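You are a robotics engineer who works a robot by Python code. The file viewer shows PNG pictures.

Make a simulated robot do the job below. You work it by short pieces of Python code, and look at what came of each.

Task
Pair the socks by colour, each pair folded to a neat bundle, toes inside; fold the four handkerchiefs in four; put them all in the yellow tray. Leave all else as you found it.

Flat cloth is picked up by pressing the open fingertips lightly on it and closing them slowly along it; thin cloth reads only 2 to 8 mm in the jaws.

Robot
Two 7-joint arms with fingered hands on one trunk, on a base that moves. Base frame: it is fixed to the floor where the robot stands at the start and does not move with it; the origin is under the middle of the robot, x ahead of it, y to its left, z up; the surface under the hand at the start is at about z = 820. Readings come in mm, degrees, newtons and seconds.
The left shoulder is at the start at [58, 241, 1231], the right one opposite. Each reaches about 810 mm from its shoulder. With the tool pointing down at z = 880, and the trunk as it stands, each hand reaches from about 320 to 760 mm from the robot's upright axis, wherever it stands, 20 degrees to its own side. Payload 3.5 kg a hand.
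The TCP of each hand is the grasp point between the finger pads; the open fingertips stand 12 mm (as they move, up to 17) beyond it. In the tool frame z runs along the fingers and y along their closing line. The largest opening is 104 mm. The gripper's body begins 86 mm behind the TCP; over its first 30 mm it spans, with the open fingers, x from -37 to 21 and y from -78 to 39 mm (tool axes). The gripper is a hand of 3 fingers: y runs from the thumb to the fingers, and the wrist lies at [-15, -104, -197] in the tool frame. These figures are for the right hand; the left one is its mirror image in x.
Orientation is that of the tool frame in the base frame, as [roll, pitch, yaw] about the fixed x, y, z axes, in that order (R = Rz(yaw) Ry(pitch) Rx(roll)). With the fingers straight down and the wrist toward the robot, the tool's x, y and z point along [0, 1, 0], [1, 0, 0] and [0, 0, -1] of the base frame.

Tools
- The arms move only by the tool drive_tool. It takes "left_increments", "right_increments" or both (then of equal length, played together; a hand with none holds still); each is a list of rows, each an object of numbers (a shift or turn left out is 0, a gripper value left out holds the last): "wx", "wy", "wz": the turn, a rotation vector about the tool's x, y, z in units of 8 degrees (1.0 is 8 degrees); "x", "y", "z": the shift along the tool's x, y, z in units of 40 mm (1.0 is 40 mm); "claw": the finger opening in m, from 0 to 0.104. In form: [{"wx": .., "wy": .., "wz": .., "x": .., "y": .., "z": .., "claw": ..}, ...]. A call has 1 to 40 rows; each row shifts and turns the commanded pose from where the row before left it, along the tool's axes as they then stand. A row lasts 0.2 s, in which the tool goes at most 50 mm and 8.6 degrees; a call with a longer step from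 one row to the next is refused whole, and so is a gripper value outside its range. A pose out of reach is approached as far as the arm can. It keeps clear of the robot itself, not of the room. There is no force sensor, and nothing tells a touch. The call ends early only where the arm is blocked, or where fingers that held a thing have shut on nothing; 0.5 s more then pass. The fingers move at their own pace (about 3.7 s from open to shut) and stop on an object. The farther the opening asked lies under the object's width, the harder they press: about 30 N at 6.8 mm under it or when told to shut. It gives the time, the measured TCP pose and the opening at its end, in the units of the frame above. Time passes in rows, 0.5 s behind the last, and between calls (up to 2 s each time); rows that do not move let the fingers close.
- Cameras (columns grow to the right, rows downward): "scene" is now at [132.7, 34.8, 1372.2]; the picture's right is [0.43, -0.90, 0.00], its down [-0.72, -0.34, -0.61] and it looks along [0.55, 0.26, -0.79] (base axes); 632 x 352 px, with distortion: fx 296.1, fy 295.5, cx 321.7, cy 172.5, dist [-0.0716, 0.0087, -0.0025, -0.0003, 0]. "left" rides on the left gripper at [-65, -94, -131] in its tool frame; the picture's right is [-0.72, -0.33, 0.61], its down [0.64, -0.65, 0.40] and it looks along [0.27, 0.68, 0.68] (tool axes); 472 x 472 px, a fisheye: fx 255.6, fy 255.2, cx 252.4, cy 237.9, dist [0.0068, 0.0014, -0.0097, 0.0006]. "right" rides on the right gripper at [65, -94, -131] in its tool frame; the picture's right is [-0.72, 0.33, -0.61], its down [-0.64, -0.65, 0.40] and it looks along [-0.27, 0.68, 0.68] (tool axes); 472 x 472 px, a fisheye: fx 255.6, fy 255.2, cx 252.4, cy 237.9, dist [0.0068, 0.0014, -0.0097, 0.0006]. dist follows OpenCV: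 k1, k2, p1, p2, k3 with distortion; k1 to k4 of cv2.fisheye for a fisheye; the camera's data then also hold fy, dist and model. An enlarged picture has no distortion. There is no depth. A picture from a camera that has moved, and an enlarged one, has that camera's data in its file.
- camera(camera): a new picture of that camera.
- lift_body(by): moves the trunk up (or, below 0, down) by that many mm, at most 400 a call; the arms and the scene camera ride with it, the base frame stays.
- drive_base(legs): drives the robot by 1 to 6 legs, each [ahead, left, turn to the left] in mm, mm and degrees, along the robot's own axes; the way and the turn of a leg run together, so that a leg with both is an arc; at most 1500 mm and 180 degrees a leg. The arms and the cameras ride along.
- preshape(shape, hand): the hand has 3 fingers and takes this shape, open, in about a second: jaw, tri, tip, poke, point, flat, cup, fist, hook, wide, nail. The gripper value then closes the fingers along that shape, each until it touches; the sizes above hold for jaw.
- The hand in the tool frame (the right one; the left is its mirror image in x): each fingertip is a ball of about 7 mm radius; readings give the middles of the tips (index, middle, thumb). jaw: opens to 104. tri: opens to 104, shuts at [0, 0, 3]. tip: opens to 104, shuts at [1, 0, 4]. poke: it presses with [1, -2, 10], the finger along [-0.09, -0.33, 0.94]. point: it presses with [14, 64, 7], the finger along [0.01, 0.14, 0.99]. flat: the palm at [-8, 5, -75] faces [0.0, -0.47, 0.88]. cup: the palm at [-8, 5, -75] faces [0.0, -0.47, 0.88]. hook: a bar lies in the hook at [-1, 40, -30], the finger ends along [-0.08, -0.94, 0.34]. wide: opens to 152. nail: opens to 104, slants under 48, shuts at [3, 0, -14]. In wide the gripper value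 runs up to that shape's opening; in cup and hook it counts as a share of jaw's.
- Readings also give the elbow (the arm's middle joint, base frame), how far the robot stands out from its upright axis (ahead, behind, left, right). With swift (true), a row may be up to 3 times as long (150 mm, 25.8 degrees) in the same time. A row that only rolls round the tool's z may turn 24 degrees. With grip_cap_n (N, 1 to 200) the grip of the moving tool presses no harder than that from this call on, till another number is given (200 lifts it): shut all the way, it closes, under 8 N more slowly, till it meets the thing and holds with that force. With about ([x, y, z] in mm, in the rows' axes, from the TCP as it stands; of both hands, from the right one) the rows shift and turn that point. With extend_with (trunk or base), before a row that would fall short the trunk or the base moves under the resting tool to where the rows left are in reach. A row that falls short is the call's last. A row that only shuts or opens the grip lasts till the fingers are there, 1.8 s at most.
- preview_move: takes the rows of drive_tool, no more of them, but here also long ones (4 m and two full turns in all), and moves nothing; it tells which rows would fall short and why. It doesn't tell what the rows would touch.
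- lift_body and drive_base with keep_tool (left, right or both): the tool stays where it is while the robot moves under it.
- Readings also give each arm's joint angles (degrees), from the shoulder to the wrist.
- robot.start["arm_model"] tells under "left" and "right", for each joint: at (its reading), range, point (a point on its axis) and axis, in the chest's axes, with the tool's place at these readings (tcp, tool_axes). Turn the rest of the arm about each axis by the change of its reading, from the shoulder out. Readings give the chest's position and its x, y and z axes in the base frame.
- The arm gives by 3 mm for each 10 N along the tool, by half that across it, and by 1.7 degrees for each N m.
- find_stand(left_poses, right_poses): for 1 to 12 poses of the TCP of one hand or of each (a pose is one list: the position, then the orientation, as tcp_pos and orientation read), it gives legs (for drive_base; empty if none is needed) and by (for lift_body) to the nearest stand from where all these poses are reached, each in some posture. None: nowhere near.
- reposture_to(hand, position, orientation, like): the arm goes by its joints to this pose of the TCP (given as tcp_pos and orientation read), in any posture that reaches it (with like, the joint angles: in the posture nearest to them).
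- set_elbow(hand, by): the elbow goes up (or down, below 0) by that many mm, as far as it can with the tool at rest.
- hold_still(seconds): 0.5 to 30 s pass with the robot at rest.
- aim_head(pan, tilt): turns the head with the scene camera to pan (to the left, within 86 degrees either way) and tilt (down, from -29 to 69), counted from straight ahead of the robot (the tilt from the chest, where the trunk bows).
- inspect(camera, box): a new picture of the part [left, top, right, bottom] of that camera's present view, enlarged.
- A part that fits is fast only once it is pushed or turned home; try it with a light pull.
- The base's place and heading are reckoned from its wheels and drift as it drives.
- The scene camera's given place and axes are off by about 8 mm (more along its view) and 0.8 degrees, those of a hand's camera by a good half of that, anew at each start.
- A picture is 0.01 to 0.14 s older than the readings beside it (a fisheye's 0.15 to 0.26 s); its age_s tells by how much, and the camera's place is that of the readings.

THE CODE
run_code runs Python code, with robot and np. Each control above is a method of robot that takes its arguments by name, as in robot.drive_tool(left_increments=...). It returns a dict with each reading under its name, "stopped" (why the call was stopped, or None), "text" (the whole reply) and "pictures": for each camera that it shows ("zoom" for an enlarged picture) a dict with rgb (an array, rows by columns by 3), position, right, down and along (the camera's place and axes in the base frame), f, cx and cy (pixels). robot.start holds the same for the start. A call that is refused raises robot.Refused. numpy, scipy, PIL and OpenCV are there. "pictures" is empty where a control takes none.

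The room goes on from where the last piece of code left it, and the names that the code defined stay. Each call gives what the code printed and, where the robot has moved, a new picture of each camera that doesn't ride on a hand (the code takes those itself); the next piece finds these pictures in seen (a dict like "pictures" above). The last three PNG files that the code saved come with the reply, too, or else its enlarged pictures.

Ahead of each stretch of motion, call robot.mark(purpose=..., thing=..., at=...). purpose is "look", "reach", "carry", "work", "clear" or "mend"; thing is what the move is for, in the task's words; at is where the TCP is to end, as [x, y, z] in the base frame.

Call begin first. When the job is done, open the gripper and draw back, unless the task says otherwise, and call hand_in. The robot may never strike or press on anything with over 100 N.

Request:
begin()

```text
The code runs in /workdir/runs/start0.
t: 0.0
left_tcp_pos: [423.3, 261.6, 1047.4]
left_orientation: [180.0, 0.0, 90.0]
left_width: 103.6
left_shape: jaw
left_fingertips: [[-6.2, 57.7, 2.7], [11.1, 58.8, 3.7], [-0.3, -59.1, 2.1]]
left_joint angles: [41.4, 51.7, -21.5, 137.7, 47.9, -104.3, 49.2]
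left_elbow: [193.0, 471.0, 1087.0]
right_tcp_pos: [457.6, -126.2, 999.9]
right_orientation: [180.0, 0.0, 90.0]
right_width: 103.6
right_shape: jaw
right_fingertips: [[6.0, 57.5, 2.7], [-11.0, 59.1, 3.8], [0.1, -58.6, 2.5]]
right_joint angles: [28.7, -9.4, -16.0, 126.5, -14.0, -114.3, 7.6]
right_elbow: [198.0, -183.0, 968.0]
trunk travel left (down, up): [-327.0, 427.0]
robot x, y, heading: [0.5, 3.2, 0.1]
stands out: [530.0, 240.0, 550.0, 300.0]
chest position: [38.4, 0.0, 1233.2]
chest axes: [[0.9943, 0.0, -0.1066], [0.0, 1.0, 0.0], [0.1066, 0.0, 0.9943]]
head pan, tilt: [25.4, 52.4]
at 0 s; pictures: scene
```

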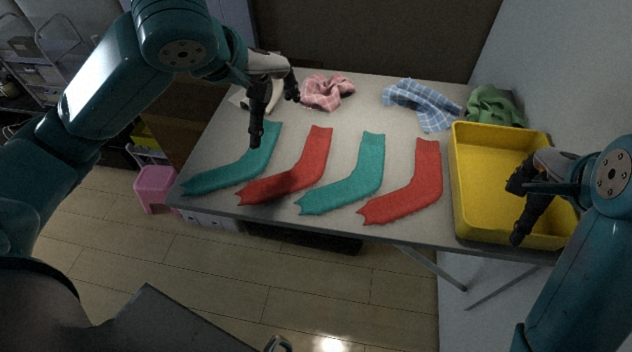

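```python
import numpy as np, json
from PIL import Image
print({k:(v if k not in('pictures','text') else None) for k,v in robot.start.items()})
for k,v in robot.start['pictures'].items(): print(k,{a:b for a,b in v.items() if a!='rgb'})
r=robot.inspect(camera='scene',box=[160,40,400,240])
r=robot.inspect(camera='scene',box=[340,60,600,260])
print({a:b for a,b in r['pictures']['zoom'].items() if a!='rgb'}, r['pictures']['zoom']['rgb'].shape)
```

```text
{'stopped': None, 'text': None, 't': 0.0, 'left_tcp_pos': [423.3, 261.6, 1047.4], 'left_orientation': [180.0, 0.0, 90.0], 'left_width': 103.6, 'left_shape': 'jaw', 'left_fingertips': [[-6.2, 57.7, 2.7], [11.1, 58.8, 3.7], [-0.3, -59.1, 2.1]], 'left_joint angles': [41.4, 51.7, -21.5, 137.7, 47.9, -104.3, 49.2], 'left_elbow': [193.0, 471.0, 1087.0], 'right_tcp_pos': [457.6, -126.2, 999.9], 'right_orientation': [180.0, 0.0, 90.0], 'right_width': 103.6, 'right_shape': 'jaw', 'right_fingertips': [[6.0, 57.5, 2.7], [-11.0, 59.1, 3.8], [0.1, -58.6, 2.5]], 'right_joint angles': [28.7, -9.4, -16.0, 126.5, -14.0, -114.3, 7.6], 'right_elbow': [198.0, -183.0, 968.0], 'trunk travel left (down, up)': [-327.0, 427.0], 'robot x, y, heading': [0.5, 3.2, 0.1], 'stands out': [530.0, 240.0, 550.0, 300.0], 'chest position': [38.4, 0.0, 1233.2], 'chest axes': [[0.9943, 0.0, -0.1066], [0.0, 1.0, 0.0], [0.1066, 0.0, 0.9943]], 'head pan, tilt': [25.4, 52.4], 'pictures': None, 'arm_model': {'left': {'at': [41.37, 51.67, -21.46, 137.73, 47.9, -104.28, 49.17], 'range': [[-66.0, 170.0], [-23.0, 147.0], [-147.0, 147.0], [2.0, 144.0], [-164.0, 164.0], [-115.0, 115.0], [-172.0, 172.0]], 'point': [[20.0, 173.5, 0.0], [20.0, 240.5, 0.0], [57.1, 311.5, -42.1], [169.1, 470.6, -128.9], [222.1, 415.6, -74.8], [277.8, 276.8, 41.3], [315.4, 276.8, 1.2]], 'axis':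 [[0.0, -1.0, 0.0], [0.7505, 0.0, 0.6609], [-0.4098, -0.7845, 0.4654], [0.208, -0.5772, -0.7897], [-0.294, 0.7331, -0.6133], [-0.5528, -0.6539, -0.5166], [-0.6831, 0.0005, 0.7303]], 'slides': [False, False, False, False, False, False, False], 'tcp': [402.5, 261.6, -143.7], 'tool_axes': [[0.0003, 1.0, -0.0004], [0.9944, -0.0003, 0.106], [0.106, -0.0005, -0.9944]]}, 'right': {'at': [28.72, -9.43, -15.96, 126.53, -14.02, -114.29, 7.59], 'range': [[-66.0, 170.0], [-23.0, 147.0], [-147.0, 147.0], [2.0, 144.0], [-164.0, 164.0], [-115.0, 115.0], [-172.0, 172.0]], 'point': [[20.0, -173.5, 0.0], [20.0, -240.5, 0.0], [62.9, -225.7, -78.3], [186.6, -183.3, -246.5], [245.2, -164.2, -176.1], [316.8, -141.4, -2.4], [354.4, -141.4, -42.5]], 'axis': [[0.0, -1.0, 0.0], [-0.877, 0.0, -0.4805], [0.474, 0.1638, -0.8652], [0.3168, -0.9485, -0.0061], [0.3781, 0.1204, 0.9179], [0.0966, -0.9912, 0.0902], [0.6836, 0.0002, -0.7298]], 'slides': [False, False, False, False, False, False, False], 'tcp': [441.7, -126.2, -187.3], 'tool_axes': [[-0.0002, 1.0, 0.0001], [0.9943, 0.0002, 0.1068], [0.1068, 0.0001, -0.9943]]}}}
scene {'position': array([ 132.7,   34.8, 1372.2]), 'right': array([ 0.4297, -0.903 ,  0.    ]), 'down': array([-0.7154, -0.3404, -0.6102]), 'along': array([ 0.551 ,  0.2622, -0.7923]), 'f': 296.1, 'cx': 321.7, 'cy': 172.5, 'fy': 295.5, 'dist': array([-0.0716,  0.0087, -0.0025, -0.0003,  0.    ]), 'model': 'radial', 'age_s': 0.033}
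right {'position': array([ 363.7,  -61.7, 1131.3]), 'right': array([ 0.326 , -0.719 ,  0.6137]), 'down': array([-0.6523, -0.6409, -0.4044]), 'along': array([ 0.6842, -0.2685, -0.678 ]), 'f': 255.6, 'cx': 252.4, 'cy': 237.9, 'fy': 255.2, 'dist': array([ 0.0068,  0.0014, -0.0097,  0.0006]), 'model': 'fisheye', 'age_s': 0.212}
left {'position': array([ 330.6,  196.9, 1179.1]), 'right': array([-0.3266, -0.7197, -0.6126]), 'down': array([-0.6528,  0.6406, -0.4046]), 'along': array([ 0.6836,  0.2678, -0.679 ]), 'f': 255.6, 'cx': 252.4, 'cy': 237.9, 'fy': 255.2, 'dist': array([ 0.0068,  0.0014, -0.0097,  0.0006]), 'model': 'fisheye', 'age_s': 0.19}
{'position': array([ 132.7,   34.8, 1372.2]), 'right': array([ 0.4297, -0.903 ,  0.    ]), 'down': array([-0.7154, -0.3404, -0.6102]), 'along': array([ 0.551 ,  0.2622, -0.7923]), 'f': 481.5, 'cx': 57.0, 'cy': 195.9, 'age_s': 0.033} (351, 632, 3)
at 0 s; pictures: 002_zoom.png, 003_zoom.png
```

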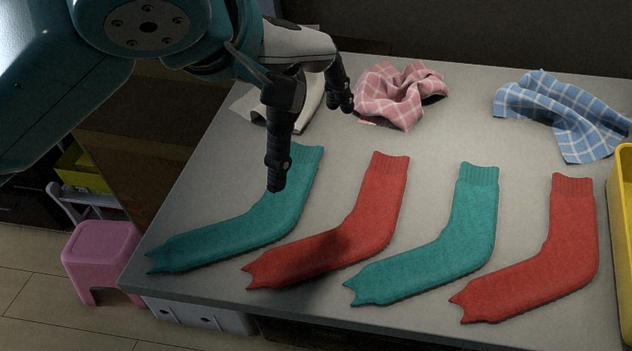

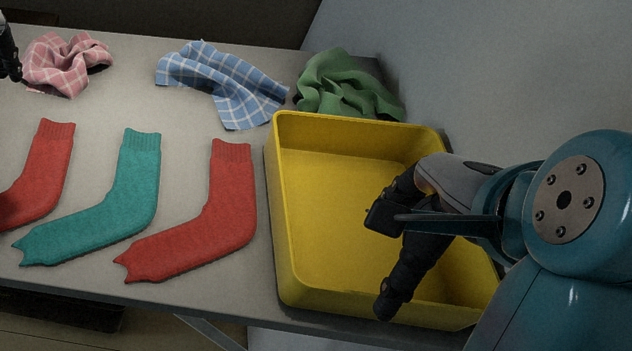

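```python
import cv2
from scipy.spatial.transform import Rotation as Rot
from PIL import ImageDraw
def proj(p,P):
    P=np.asarray(P,float); sh=P.shape[:-1]
    d=P.reshape(-1,3)-np.asarray(p['position'])
    x=d@p['right'];y=d@p['down'];z=d@p['along']
    fy=p.get('fy',p['f']); m=p.get('model')
    if m=='fisheye':
        r=np.hypot(x,y);th=np.arctan2(r,z);k=p['dist']
        td=th*(1+k[0]*th**2+k[1]*th**4+k[2]*th**6+k[3]*th**8)
        u=x/np.maximum(r,1e-9)*td;v=y/np.maximum(r,1e-9)*td
        bad=th>1.45
    else:
        bad=z<1; z=np.maximum(z,1); u=x/z;v=y/z
        if m=='radial':
            k1,k2,p1,p2,k3=p['dist'];r2=u*u+v*v;bad|=r2>3;c=1+k1*r2+k2*r2**2+k3*r2**3
            u,v=u*c+2*p1*u*v+p2*(r2+2*u*u),v*c+p1*(r2+2*v*v)+2*p2*u*v
    o=np.stack([u*p['f']+p['cx'],v*fy+p['cy']],-1);o[bad]=-1000
    return o.reshape(sh+(2,))
def ray(p,uv):
    uv=np.asarray(uv,float).reshape(-1,1,2)
    K=np.array([[p['f'],0,p['cx']],[0,p.get('fy',p['f']),p['cy']],[0,0,1]])
    m=p.get('model')
    if m=='fisheye': n=cv2.fisheye.undistortPoints(uv,K,np.array(p['dist']))
    elif m=='radial': n=cv2.undistortPoints(uv,K,np.array(p['dist']))
    else: n=cv2.undistortPoints(uv,K,None)
    n=n.reshape(-1,2)
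    d=n[:,:1]*p['right']+n[:,1:]*p['down']+p['along']
    return d/np.linalg.norm(d,axis=1,keepdims=True)
def bp(p,uv,z=820):
    d=ray(p,uv);o=np.asarray(p['position'])
    return o+d*((z-o[2])/d[:,2:3])
def ortho(p,x0,x1,y0,y1,z=820,s=1.2,grid=50,gain=1.0):
    # up = +x, left=+y
    H=int((x1-x0)*s);W=int((y1-y0)*s)
    X=x1-np.arange(H)/s;Y=y1-np.arange(W)/s
    P=np.stack(np.broadcast_arrays(X[:,None],Y[None,:],z),-1)
    uv=proj(p,P).astype(np.float32)
    im=cv2.remap(np.ascontiguousarray(p['rgb']),uv[...,0],uv[...,1],cv2.INTER_CUBIC)
    if gain!=1: im=np.clip(im.astype(float)*gain,0,255).astype(np.uint8)
    if not grid: return im
    return addgrid(im,x0,x1,y0,y1,s,grid)
def addgrid(im,x0,x1,y0,y1,s,grid):
    I=Image.fromarray(im);D=ImageDraw.Draw(I,'RGBA');W,H=I.size
    for x in range(int(np.ceil(x0/grid))*grid,int(x1)+1,grid):
        D.line([(0,(x1-x)*s),(W,(x1-x)*s)],fill=(255,255,255,55));D.text((1,(x1-x)*s),str(x),fill=(255,255,0))
    for y in range(int(np.ceil(y0/grid))*grid,int(y1)+1,grid):
        D.line([((y1-y)*s,0),((y1-y)*s,H)],fill=(255,255,255,55));D.text(((y1-y)*s+1,1),str(y),fill=(255,255,0))
    return np.array(I)
def save(im,n): Image.fromarray(im).save(n+'.png')
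def cam(c): return robot.camera(camera=c)['pictures'][c]
S0=cam('scene');L0=cam('left');R0=cam('right')
save(ortho(S0,250,950,-450,750,s=1.0,gain=1.3),'o')
save(np.hstack([L0['rgb'],R0['rgb']]),'h')
save(np.vstack([ortho(L0,300,950,-450,750,s=.9),ortho(R0,300,950,-450,750,s=.9)]),'ho')
```

```text
at 0 s; pictures: o.png, h.png, ho.png
```

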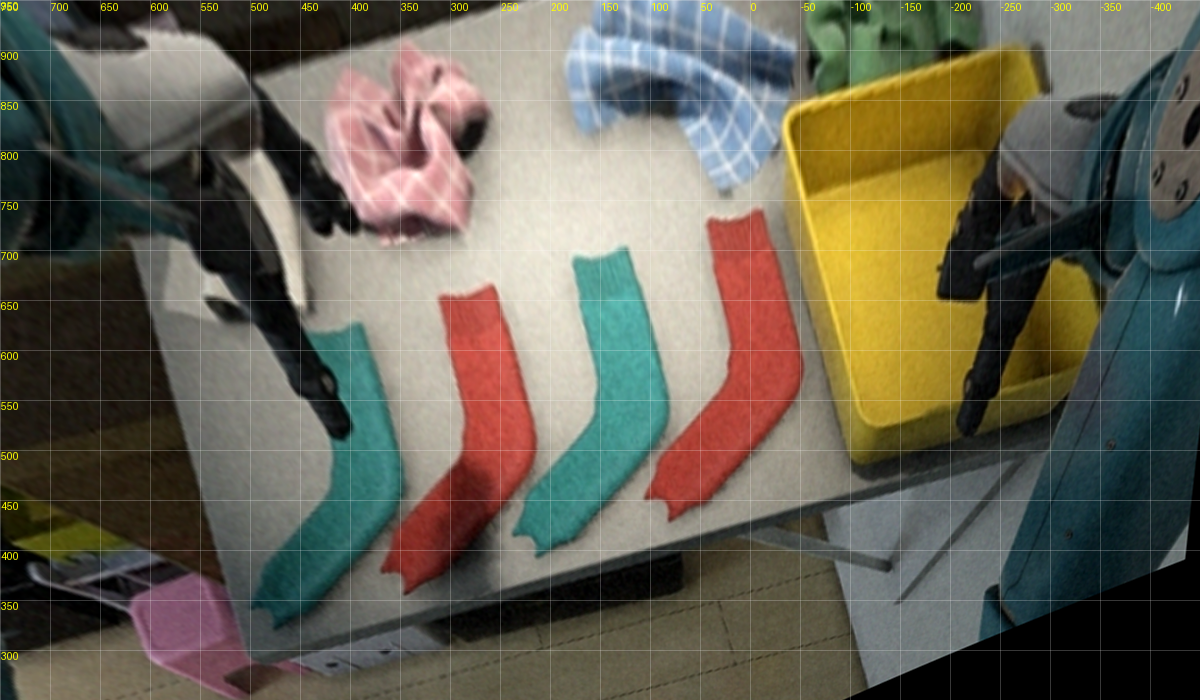

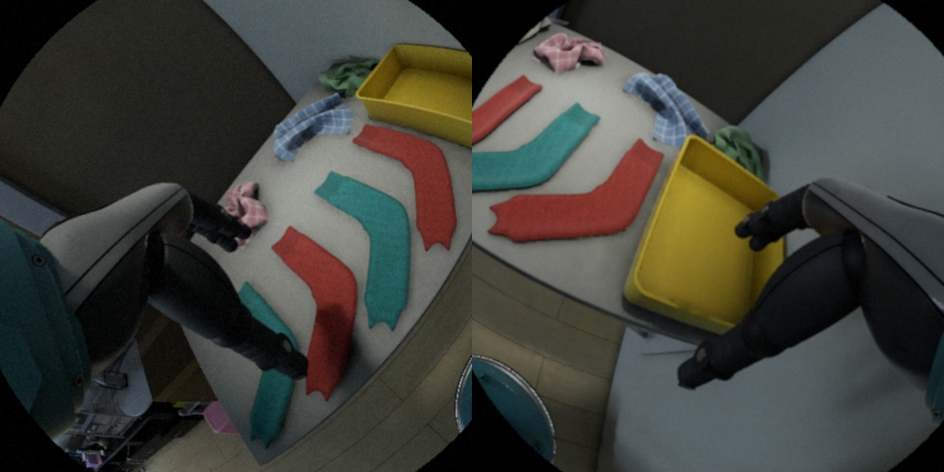

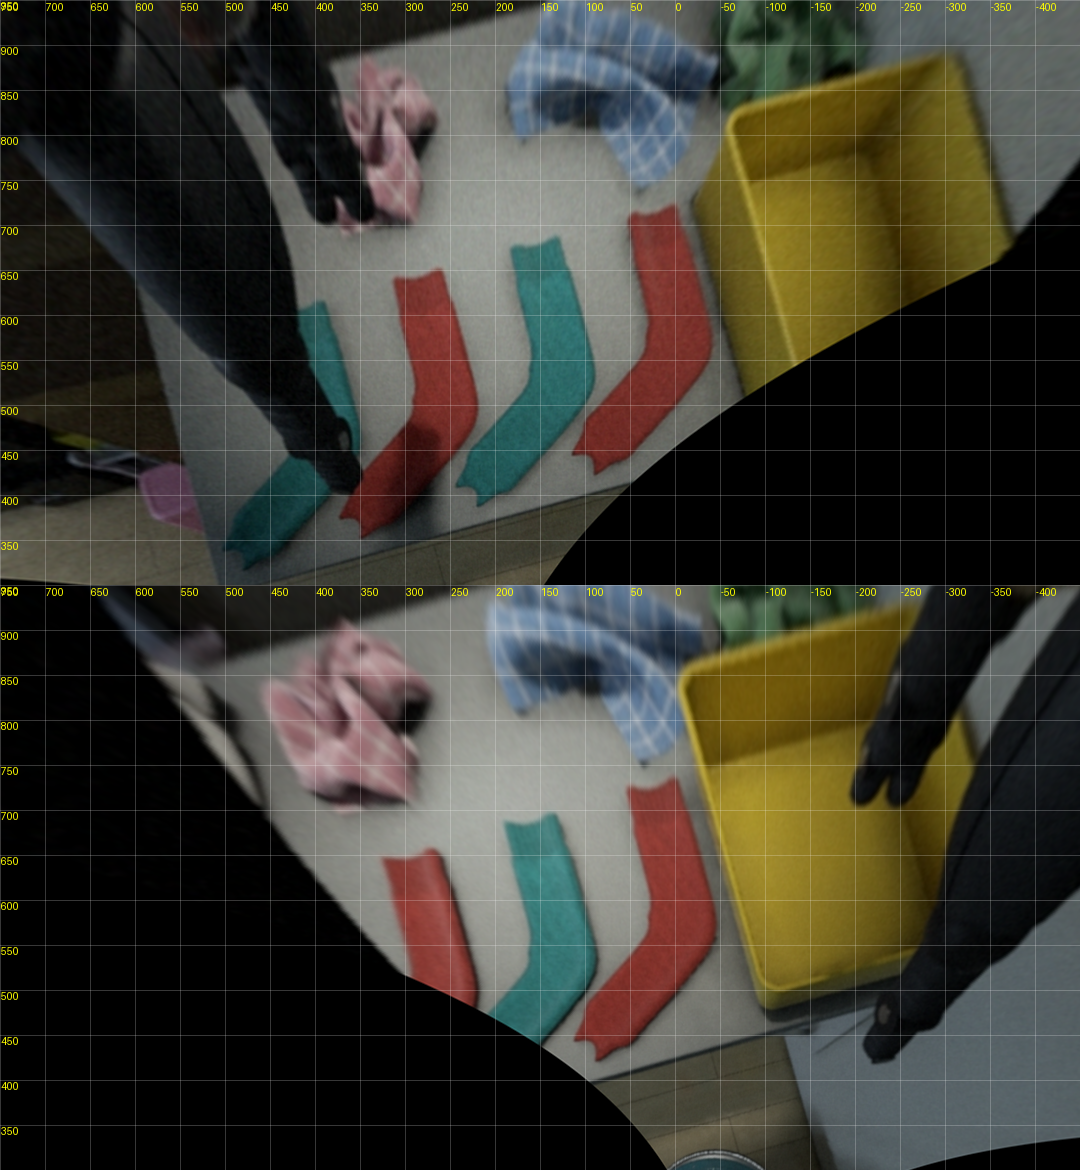

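```python
def zoom(c,box): return robot.inspect(camera=c,box=[int(b) for b in box])['pictures']['zoom']
def up(im,k=2,g=1.0): return np.clip(cv2.resize(im,None,fx=k,fy=k,interpolation=cv2.INTER_CUBIC).astype(float)*g,0,255).astype(np.uint8)
a=zoom('scene',[280,55,385,115]);b=zoom('scene',[375,70,480,140]);c=zoom('scene',[440,75,545,135]);d=zoom('scene',[210,55,315,120])
print([q['rgb'].shape for q in (a,b,c,d)])
def tile(ims,n=2):
    h=max(i.shape[0] for i in ims);w=max(i.shape[1] for i in ims)
    rows=(len(ims)+n-1)//n;o=np.zeros((h*rows,w*n,3),np.uint8)
    for k,i in enumerate(ims): o[(k//n)*h:(k//n)*h+i.shape[0],(k%n)*w:(k%n)*w+i.shape[1]]=i
    return o
save(up(tile([q['rgb'] for q in (a,b,c,d)]),1,1.4),'hk')
e=zoom('scene',[285,170,400,235]);f=zoom('scene',[345,120,460,185]);g=zoom('right',[0,150,130,280]);h=zoom('left',[330,250,460,380])
save(up(tile([q['rgb'] for q in (e,f,g,h)]),1,1.4),'sk')
```

```text
[(351, 632, 3), (351, 632, 3), (351, 632, 3), (351, 632, 3)]
at 0 s; pictures: hk.png, sk.png
```

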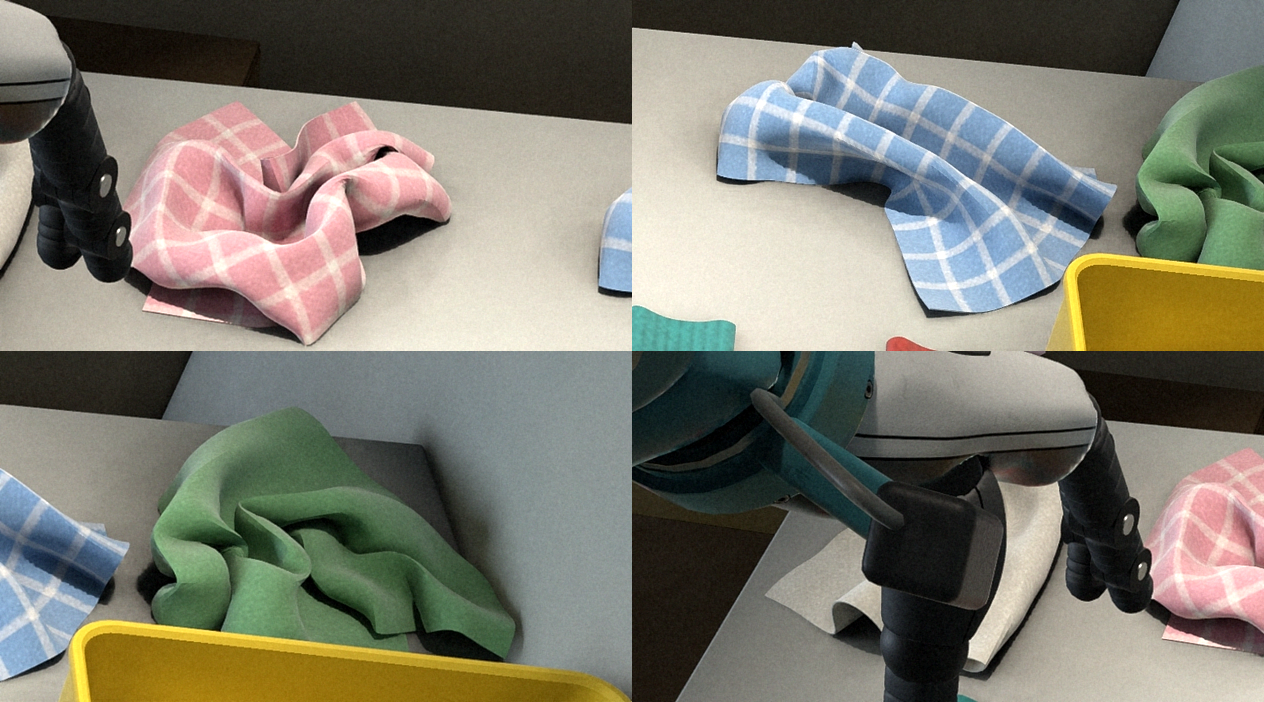

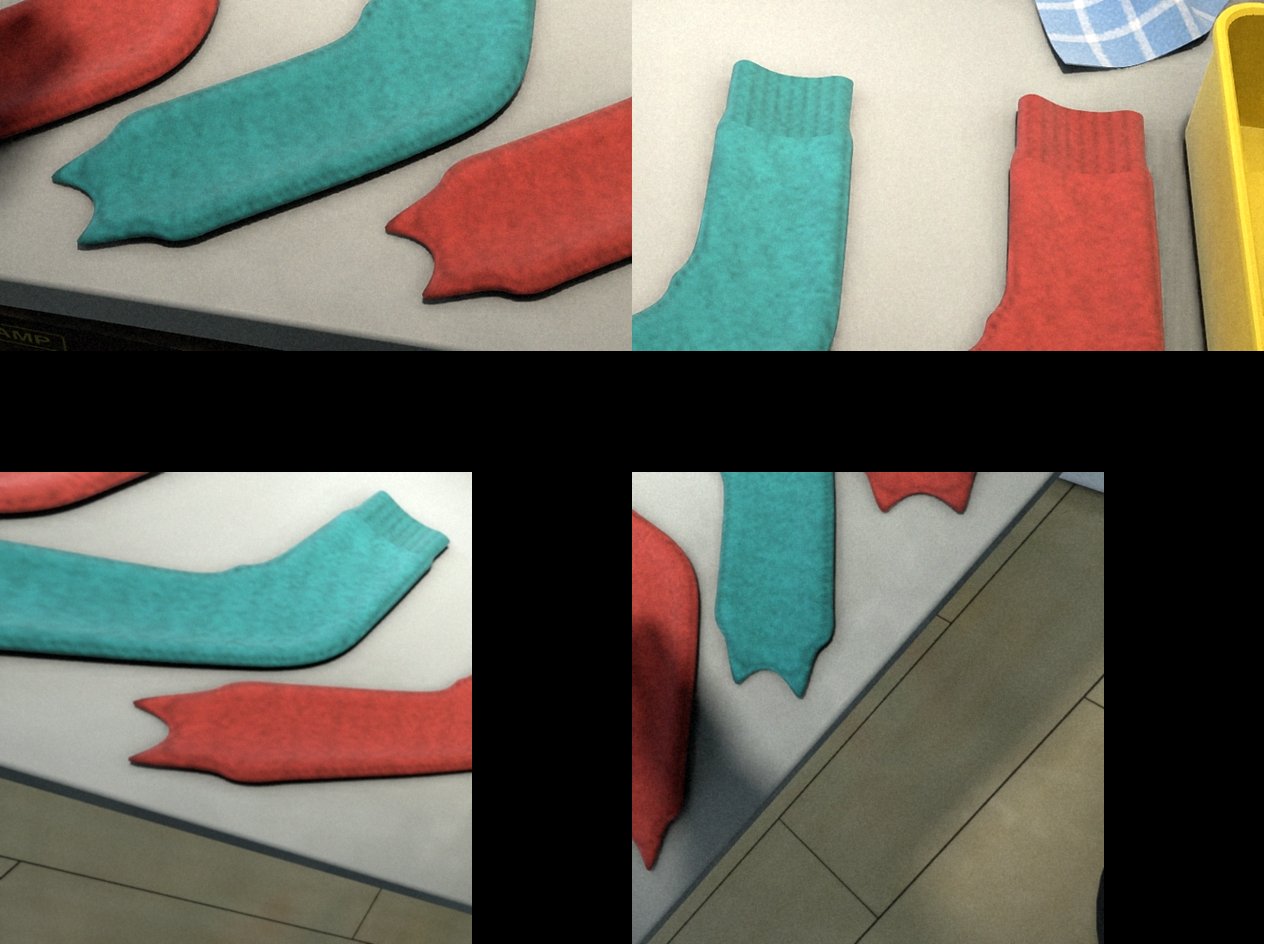

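```python
import time
def zoom_at(c,base,P,half):
    # zoom around 3D point P, half-size in mm
    P=np.asarray(P,float)
    pts=np.array([P+[dx,dy,0] for dx in(-half,0,half) for dy in(-half,0,half)])
    uv=proj(base,pts);H,W=base['rgb'].shape[:2]
    l,t=uv.min(0);r,b=uv.max(0)
    l=max(0,l);t=max(0,t);r=min(W,r);b=min(H,b)
    return zoom(c,[l,t,np.ceil(r),np.ceil(b)])
t0=time.time()
Z={}
ims=[]
for name,P in (('toe',[430,160,820]),('cuff',[700,90,820])):
    for c,b in (('scene',S0),('left',L0),('right',R0)):
        z=zoom_at(c,b,P,100);Z[name,c]=z
        print(name,c,z['rgb'].shape,z['f'],z['cx'],z['cy'],z['along'])
        ims.append(ortho(z,P[0]-80,P[0]+80,P[1]-110,P[1]+110,s=2.4,grid=20,gain=1.3))
print(time.time()-t0)
save(tile(ims,3),'cal')
```

```text
toe scene (351, 632, 3) 930.8 301.9 32.9 [ 0.551   0.2622 -0.7923]
toe left (472, 472, 3) 401.5 -99.5 100.7 [ 0.6836  0.2678 -0.679 ]
toe right (472, 472, 3) 371.2 707.3 320.1 [ 0.6842 -0.2685 -0.678 ]
cuff scene (351, 632, 3) 1346.4 -19.4 311.4 [ 0.551   0.2622 -0.7923]
cuff left (472, 472, 3) 692.3 -83.5 487.5 [ 0.6836  0.2678 -0.679 ]
cuff right (472, 472, 3) 537.0 560.3 510.7 [ 0.6842 -0.2685 -0.678 ]
2.2728676795959473
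at 0 s; pictures: cal.png
```

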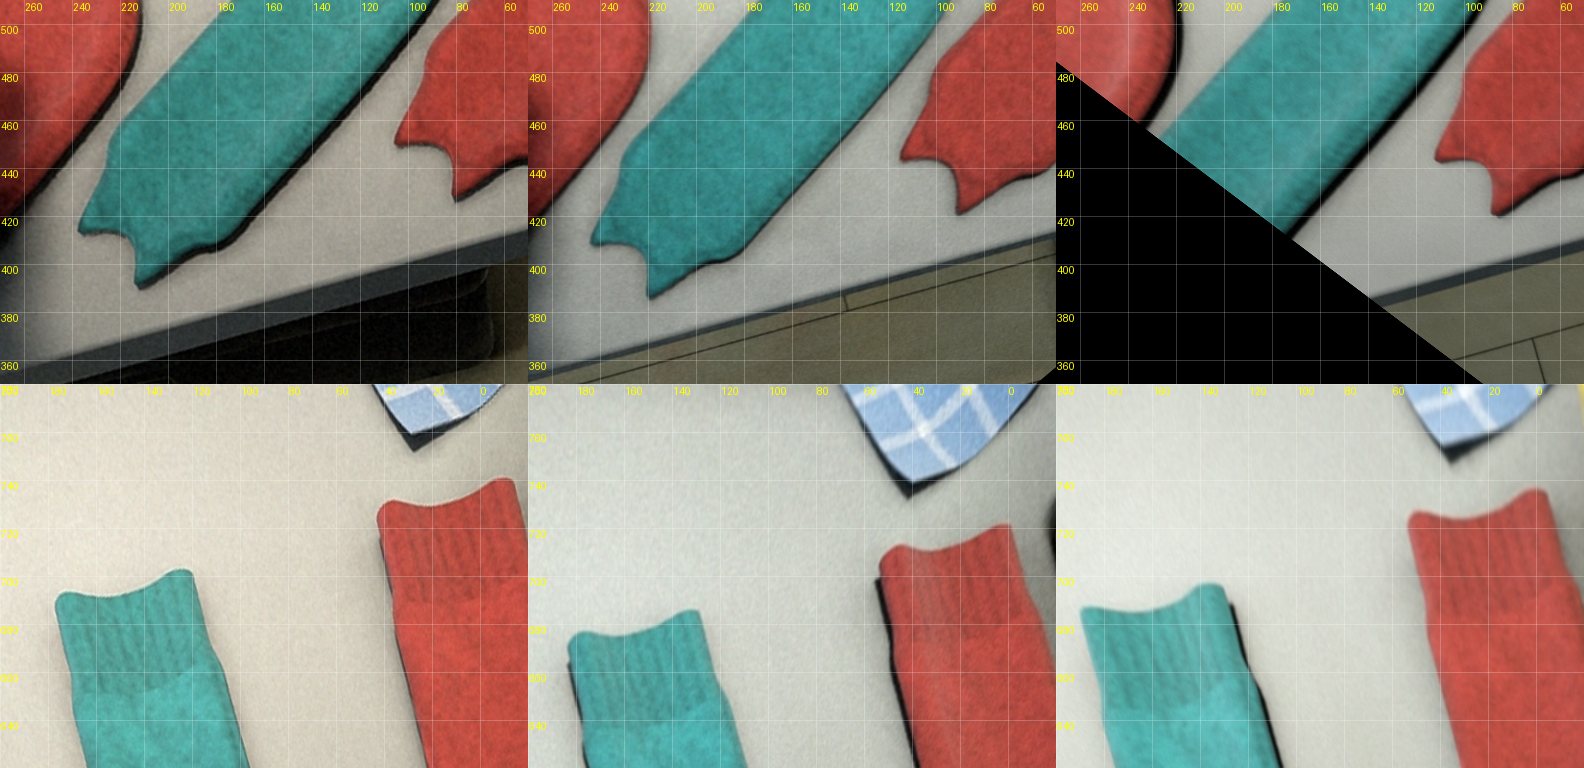

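```python
st=dict(robot.start)
def pose(side,s=None):
    s=s or st
    return np.array(s[side+'_tcp_pos'],float),Rot.from_euler('xyz',s[side+'_orientation'],degrees=True).as_matrix()
def tips(side,s=None):
    s=s or st
    p,R=pose(side,s);return p+np.array(s[side+'_fingertips'])@R.T
def zoom_pt(c,base,P,px):
    uv=proj(base,np.array(P)[None])[0];H,W=base['rgb'].shape[:2]
    return zoom(c,[max(0,uv[0]-px),max(0,uv[1]-px),min(W,uv[0]+px),min(H,uv[1]+px)])
def drawballs(z,Ps,r=7,g=2.5):
    im=up(z['rgb'],1,g).copy()
    for P in Ps:
        uv=proj(z,P[None])[0];d=(P-z['position'])@z['along']
        # sphere outline
        v=P-z['position'];v/=np.linalg.norm(v);a=np.cross(v,[0,0,1.]);a/=np.linalg.norm(a);b=np.cross(v,a)
        th=np.linspace(0,2*np.pi,30);c=proj(z,P+r*(np.cos(th)[:,None]*a+np.sin(th)[:,None]*b))
        cv2.polylines(im,[np.round(c*16).astype(np.int32)],True,(255,0,0),1,cv2.LINE_AA,4)
    return im
ims=[];TZ=[]
for side,b in (('left',L0),('right',R0)):
    T=tips(side)
    for P in ((T[0]+T[1])/2,T[2]):
        z=zoom_pt(side,b,P,40);ims.append(drawballs(z,T));TZ.append((side,side,z,T))
save(tile(ims,2),'t1')
ims=[]
for side in ('left','right'):
    T=tips(side)
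    for P in ((T[0]+T[1])/2,T[2]):
        z=zoom_pt('scene',S0,P,29);ims.append(drawballs(z,T,g=2));TZ.append(('scene',side,z,T))
save(tile(ims,2),'t2')
```

```text
at 0 s; pictures: t1.png, t2.png
```

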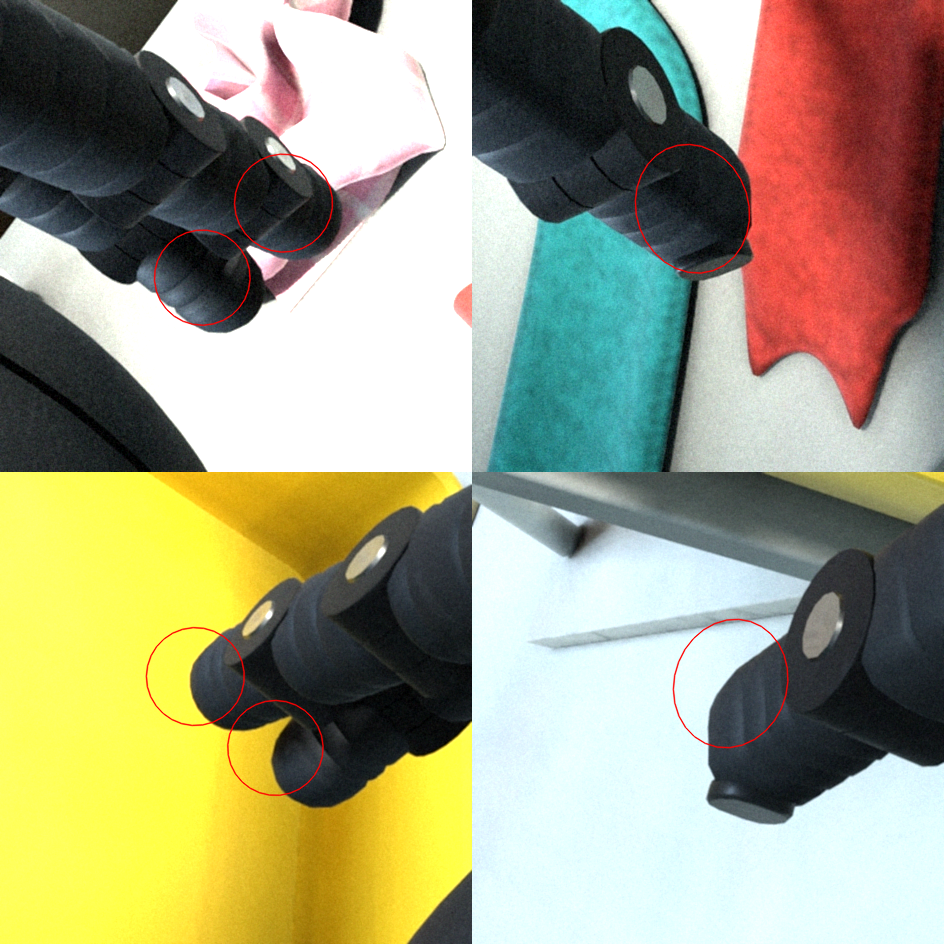

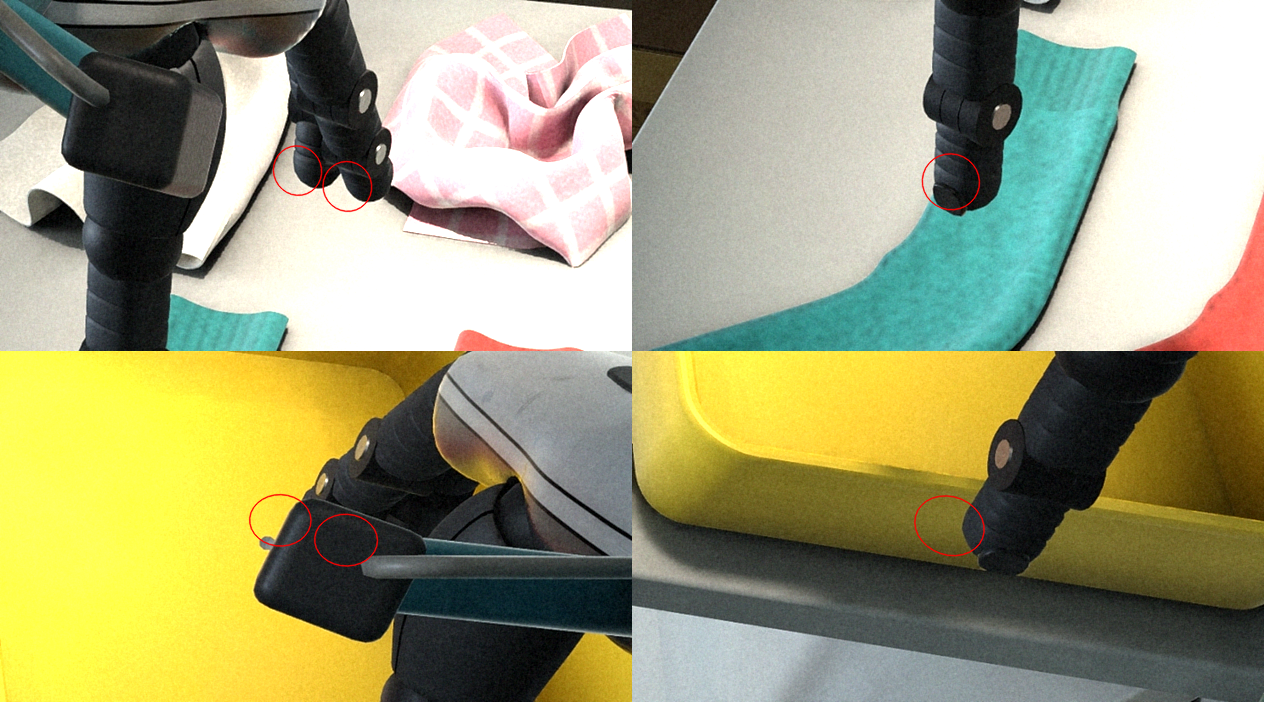

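```python
B0={'scene':S0,'left':L0,'right':R0}
def multi(P,half,cams,B,s=3,grid=0,gain=1.5):
    out=[]
    for c in cams:
        z=zoom_at(c,B[c],P,half*1.1)
        spec=(P[0]-half,P[0]+half,P[1]-half,P[1]+half,P[2],s)
        out.append((c,z,spec,ortho(z,*spec,grid=grid,gain=gain)))
    return out
M=[]
M+=multi([320,470,820],60,['scene','left'],B0,gain=2.5)
M+=multi([710,370,820],60,['scene','left','right'],B0,gain=1.2)
M+=multi([650,290,820],60,['scene','left','right'],B0,gain=1.2)
M+=multi([820,170,820],60,['scene','left','right'],B0,gain=1.2)
M+=multi([370,360,820],60,['scene'],B0,gain=1.8)
M+=multi([370,360,820],60,['left'],B0,gain=1.8)
M+=multi([450,-60,820],60,['scene','right'],B0,gain=1.8)
save(tile([m[3] for m in M],4),'m')
```

```text
at 0 s; pictures: m.png
```

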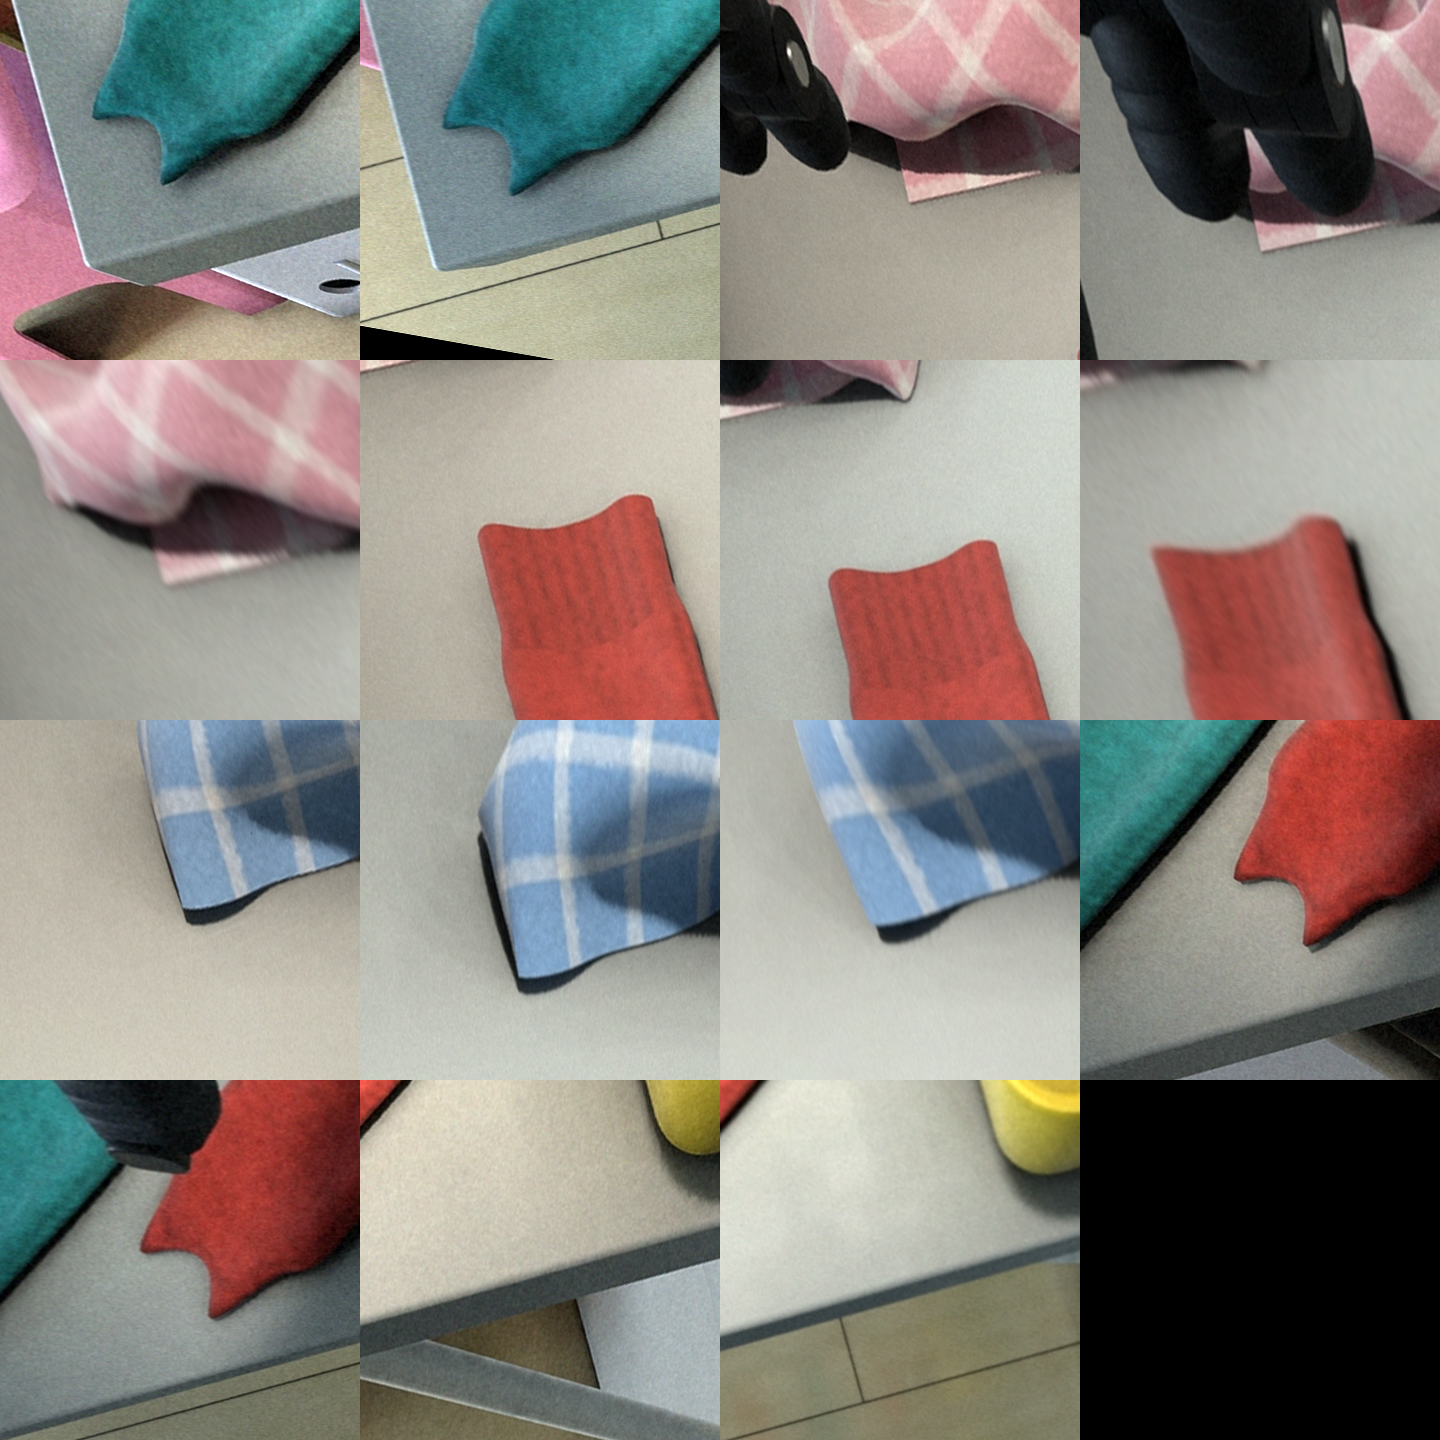

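```python
from scipy.optimize import least_squares
OFF={c:np.zeros(6) for c in ('scene','left','right')}
def strip(p): return {k:v for k,v in p.items() if k!='rgb'}
def corr(p,c,off=None):
    o=OFF[c] if off is None else off
    q=dict(p);A=np.stack([p['right'],p['down'],p['along']],1)
    U,_,Vt=np.linalg.svd(A);A=U@Vt
    q['position']=np.asarray(p['position'])+A@o[:3]
    A2=A@Rot.from_rotvec(np.radians(o[3:])).as_matrix()
    q['right'],q['down'],q['along']=A2.T
    return q
OBS=[]  # (cam, rawpic, uv, landmark, sigma_mm)
KNOWN={};ONT=set()
def o2w(spec,px):
    x0,x1,y0,y1,z,s=spec; return np.array([x1-px[1]/s,y1-px[0]/s,z])
def addo(c,z,spec,px,name,sig=0.7): OBS.append((c,strip(z),proj(z,o2w(spec,px)[None])[0],name,sig))
for i,px,n in [(0,(94,116),'t1a'),(0,(163,182),'t1b'),(0,(85,266),'tc'),(1,(84,125),'t1a'),(1,(151,194),'t1b'),(1,(78,269),'tc'),
 (2,(190,202),'pk'),(3,(181,250),'pk'),(4,(164,225),'pk'),(8,(186,189),'b1'),(9,(158,257),'b1'),(10,(156,207),'b1'),
 (8,(188,204),'b1s'),(9,(159,273),'b1s'),(10,(159,222),'b1s'),(11,(155,159),'r1a'),(11,(226,225),'r1b'),(12,(141,170),'r1a'),(12,(211,237),'r1b')]:
    addo(M[i][0],M[i][1],M[i][2],px,n)
sp1=(350,510,50,270,820,2.4);sp2=(620,780,-20,200,820,2.4)
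for c,px,n in [('scene',(79,231),'t2a'),('scene',(137,286),'t2b'),('scene',(395,146),'r2a'),('scene',(455,199),'r2b'),('left',(63,243),'t2a'),('left',(122,297),'t2b'),('left',(373,159),'r2a'),('left',(430,213),'r2b'),('right',(379,159),'r2a'),('right',(437,214),'r2b')]: addo(c,Z['toe',c],sp1,px,n)
for c,px,n in [('scene',(414,67),'b2s'),('left',(380,114),'b2s'),('right',(395,79),'b2s'),('scene',(411,50),'b2'),('left',(384,98),'b2'),('right',(388,62),'b2')]: addo(c,Z['cuff',c],sp2,px,n)
ONT|={'tc','b1s','b2s'}
for side in ('left','right'):
    for k in range(3): KNOWN[f'{side}{k}_0']=tips(side)[k]
for i,uv,k,sg in [(0,(293,211),0,1),(0,(215,285),1,1),(1,(226,218),2,2),(2,(240,209),0,1),(2,(320,287),1,1),(3,(291,273),2,2),(4,(366,177),0,1.2),(4,(315,164),1,1.2),(5,(336,183),2,2),(7,(365,189),2,2)]:
    c,side,z,T=TZ[i];OBS.append((c,strip(z),np.array(uv,float),f'{side}{k}_0',sg))
def tri(rays):
    A=np.zeros((3,3));b=np.zeros(3)
    for o,d in rays:
        Mx=np.eye(3)-np.outer(d,d);A+=Mx;b+=Mx@o
    return np.linalg.solve(A+1e-9*np.eye(3),b)
def solve(verbose=True,zprior=(820,4)):
    global ZT
    names=sorted({o[3] for o in OBS}-set(KNOWN));cs=list(OFF)
    X0=[]
    for n in names:
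        rs=[(np.asarray(o[1]['position']),ray(o[1],o[2])[0]) for o in OBS if o[3]==n]
        X0.append(tri(rs) if len(rs)>1 else rs[0][0]+rs[0][1]*500)
    pre=[]
    for c,p,uv,n,sg in OBS:
        A=np.stack([p['right'],p['down'],p['along']],1);U,_,Vt=np.linalg.svd(A);A=U@Vt
        q=dict(p);q['right'],q['down'],q['along']=np.eye(3)
        pre.append((cs.index(c),np.asarray(p['position']),A,ray(q,uv)[0],n,sg))
    def res(x):
        offs=x[:18].reshape(3,6);zt=x[18];X=dict(zip(names,x[19:].reshape(-1,3)));X.update(KNOWN)
        Rs=[Rot.from_rotvec(np.radians(o[3:])).as_matrix() for o in offs]
        r=[]
        for ci,pos,A,d,n,sg in pre:
            v=Rs[ci].T@(A.T@(X[n]-pos)-offs[ci][:3]);r.append(np.cross(v,d)/sg)
        r.append(offs[0]/[5,5,8,.6,.6,.6]);r.append(offs[1]/[3.5,3.5,5,.4,.4,.4]);r.append(offs[2]/[3.5,3.5,5,.4,.4,.4])
        r.append([(zt-zprior[0])/zprior[1]]);r.append([(X[n][2]-zt)/.7 for n in names if n in ONT])
        return np.concatenate(r)
    x=np.concatenate([np.concatenate([OFF[c] for c in cs]),[820],np.ravel(X0)])
    s=least_squares(res,x,loss='soft_l1');x=s.x
    for i,c in enumerate(cs): OFF[c]=x[6*i:6*i+6]
    ZT=x[18];cov=np.linalg.pinv(s.jac.T@s.jac)
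    if verbose:
        print({c:OFF[c].round(2) for c in cs},'ZT',ZT.round(1),'+-',np.sqrt(cov[18,18]).round(1))
        r=res(x)[:3*len(OBS)].reshape(-1,3);e=np.linalg.norm(r,axis=1)
        print('rms',np.sqrt((e**2).mean()),[(OBS[i][0],OBS[i][3],e[i].round(1)) for i in np.argsort(-e)[:6]])
    return dict(zip(names,x[19:].reshape(-1,3)))
np.set_printoptions(suppress=True,precision=2,linewidth=150)
LM=solve()
for n,p in LM.items(): print(n,p.round(1))
```

```text
{'scene': array([-1.13, -3.9 ,  7.62, -0.48, -0.57,  0.03]), 'left': array([-0.69, -0.73, -3.68,  0.21, -0.26, -0.26]), 'right': array([-4.79, -1.88,  7.74, -0.12, -0.26,  0.13])} ZT 816.8 +- 4.0
rms 0.4106403272872172 [('left', 'left2_0', np.float64(0.9)), ('scene', 'tc', np.float64(0.8)), ('left', 'tc', np.float64(0.8)), ('scene', 'b2', np.float64(0.7)), ('right', 'right2_0', np.float64(0.7)), ('scene', 'r2a', np.float64(0.6))]
b1 [806.3 176.5 817.8]
b1s [802.4 176.1 816.9]
b2 [744.2  38.3 822.8]
b2s [744.3  37.3 816.8]
pk [695.  373.  817.1]
r1a [374.1 374.3 818. ]
r1b [351.4 349.3 820.7]
r2a [446.1 112.5 818.9]
r2b [423.5  88.2 819.9]
t1a [338.2 504.5 818. ]
t1b [315.2 478.4 822.2]
t2a [410.2 243.1 819.6]
t2b [386.9 218.2 821.7]
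tc [289.2 508.1 816.7]
at 0 s; pictures: none, as the robot has not moved
```

```python
def mosaic(c,base,spec,n=(3,2),grid=50,gain=1.3,frame=None):
    # sharp ortho picture from several zooms. spec in frame coords (u0,u1,v0,v1,z,s)
    x0,x1,y0,y1,z,s=spec
    H=int((x1-x0)*s);W=int((y1-y0)*s)
    X=x1-np.arange(H)/s;Y=y1-np.arange(W)/s
    P=np.stack(np.broadcast_arrays(X[:,None],Y[None,:],z),-1).astype(float)
    if frame is not None: P=frame(P)
    bc=corr(base,c)
    uv=proj(bc,P).astype(np.float32)
    out=cv2.remap(np.ascontiguousarray(base['rgb']),uv[...,0],uv[...,1],cv2.INTER_CUBIC)
    h,w=base['rgb'].shape[:2]
    for i in range(n[0]):
        for j in range(n[1]):
            sl=(slice(H*j//n[1],H*(j+1)//n[1]),slice(W*i//n[0],W*(i+1)//n[0]))
            u=uv[sl].reshape(-1,2);ok=(u[:,0]>=0)&(u[:,0]<w)&(u[:,1]>=0)&(u[:,1]<h)
            if ok.sum()<50: continue
            l,t=np.maximum(u[ok].min(0)-2,0);r,b=np.minimum(u[ok].max(0)+3,[w,h])
            try: zz=corr(zoom(c,[l,t,r,b]),c)
            except robot.Refused as e: print(e);continue
            q=proj(zz,P[sl]).astype(np.float32);hh,ww=zz['rgb'].shape[:2]
            m=(q[...,0]>=0)&(q[...,0]<=ww-1)&(q[...,1]>=0)&(q[...,1]<=hh-1)
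            o=cv2.remap(np.ascontiguousarray(zz['rgb']),q[...,0],q[...,1],cv2.INTER_CUBIC);out[sl][m]=o[m]
    out=np.clip(out*float(gain),0,255).astype(np.uint8)
    return addgrid(out,x0,x1,y0,y1,s,grid) if grid else out
TH=np.radians(16.0);TO=np.array([289.,508.,0])
def Rz(d): return Rot.from_euler('z',d,degrees=True).as_matrix()
def T2B(P): return np.asarray(P,float)@Rz(np.degrees(TH)).T+TO
def B2T(P): return (np.asarray(P,float)-TO)@Rz(np.degrees(TH))
save(mosaic('scene',S0,(-60,700,-1000,60,817,1.3),n=(4,3),frame=T2B),'o')
print(B2T([0,3,0]))
```

```text
[-417.   -405.78    0.  ]
at 0 s; pictures: o.png
```

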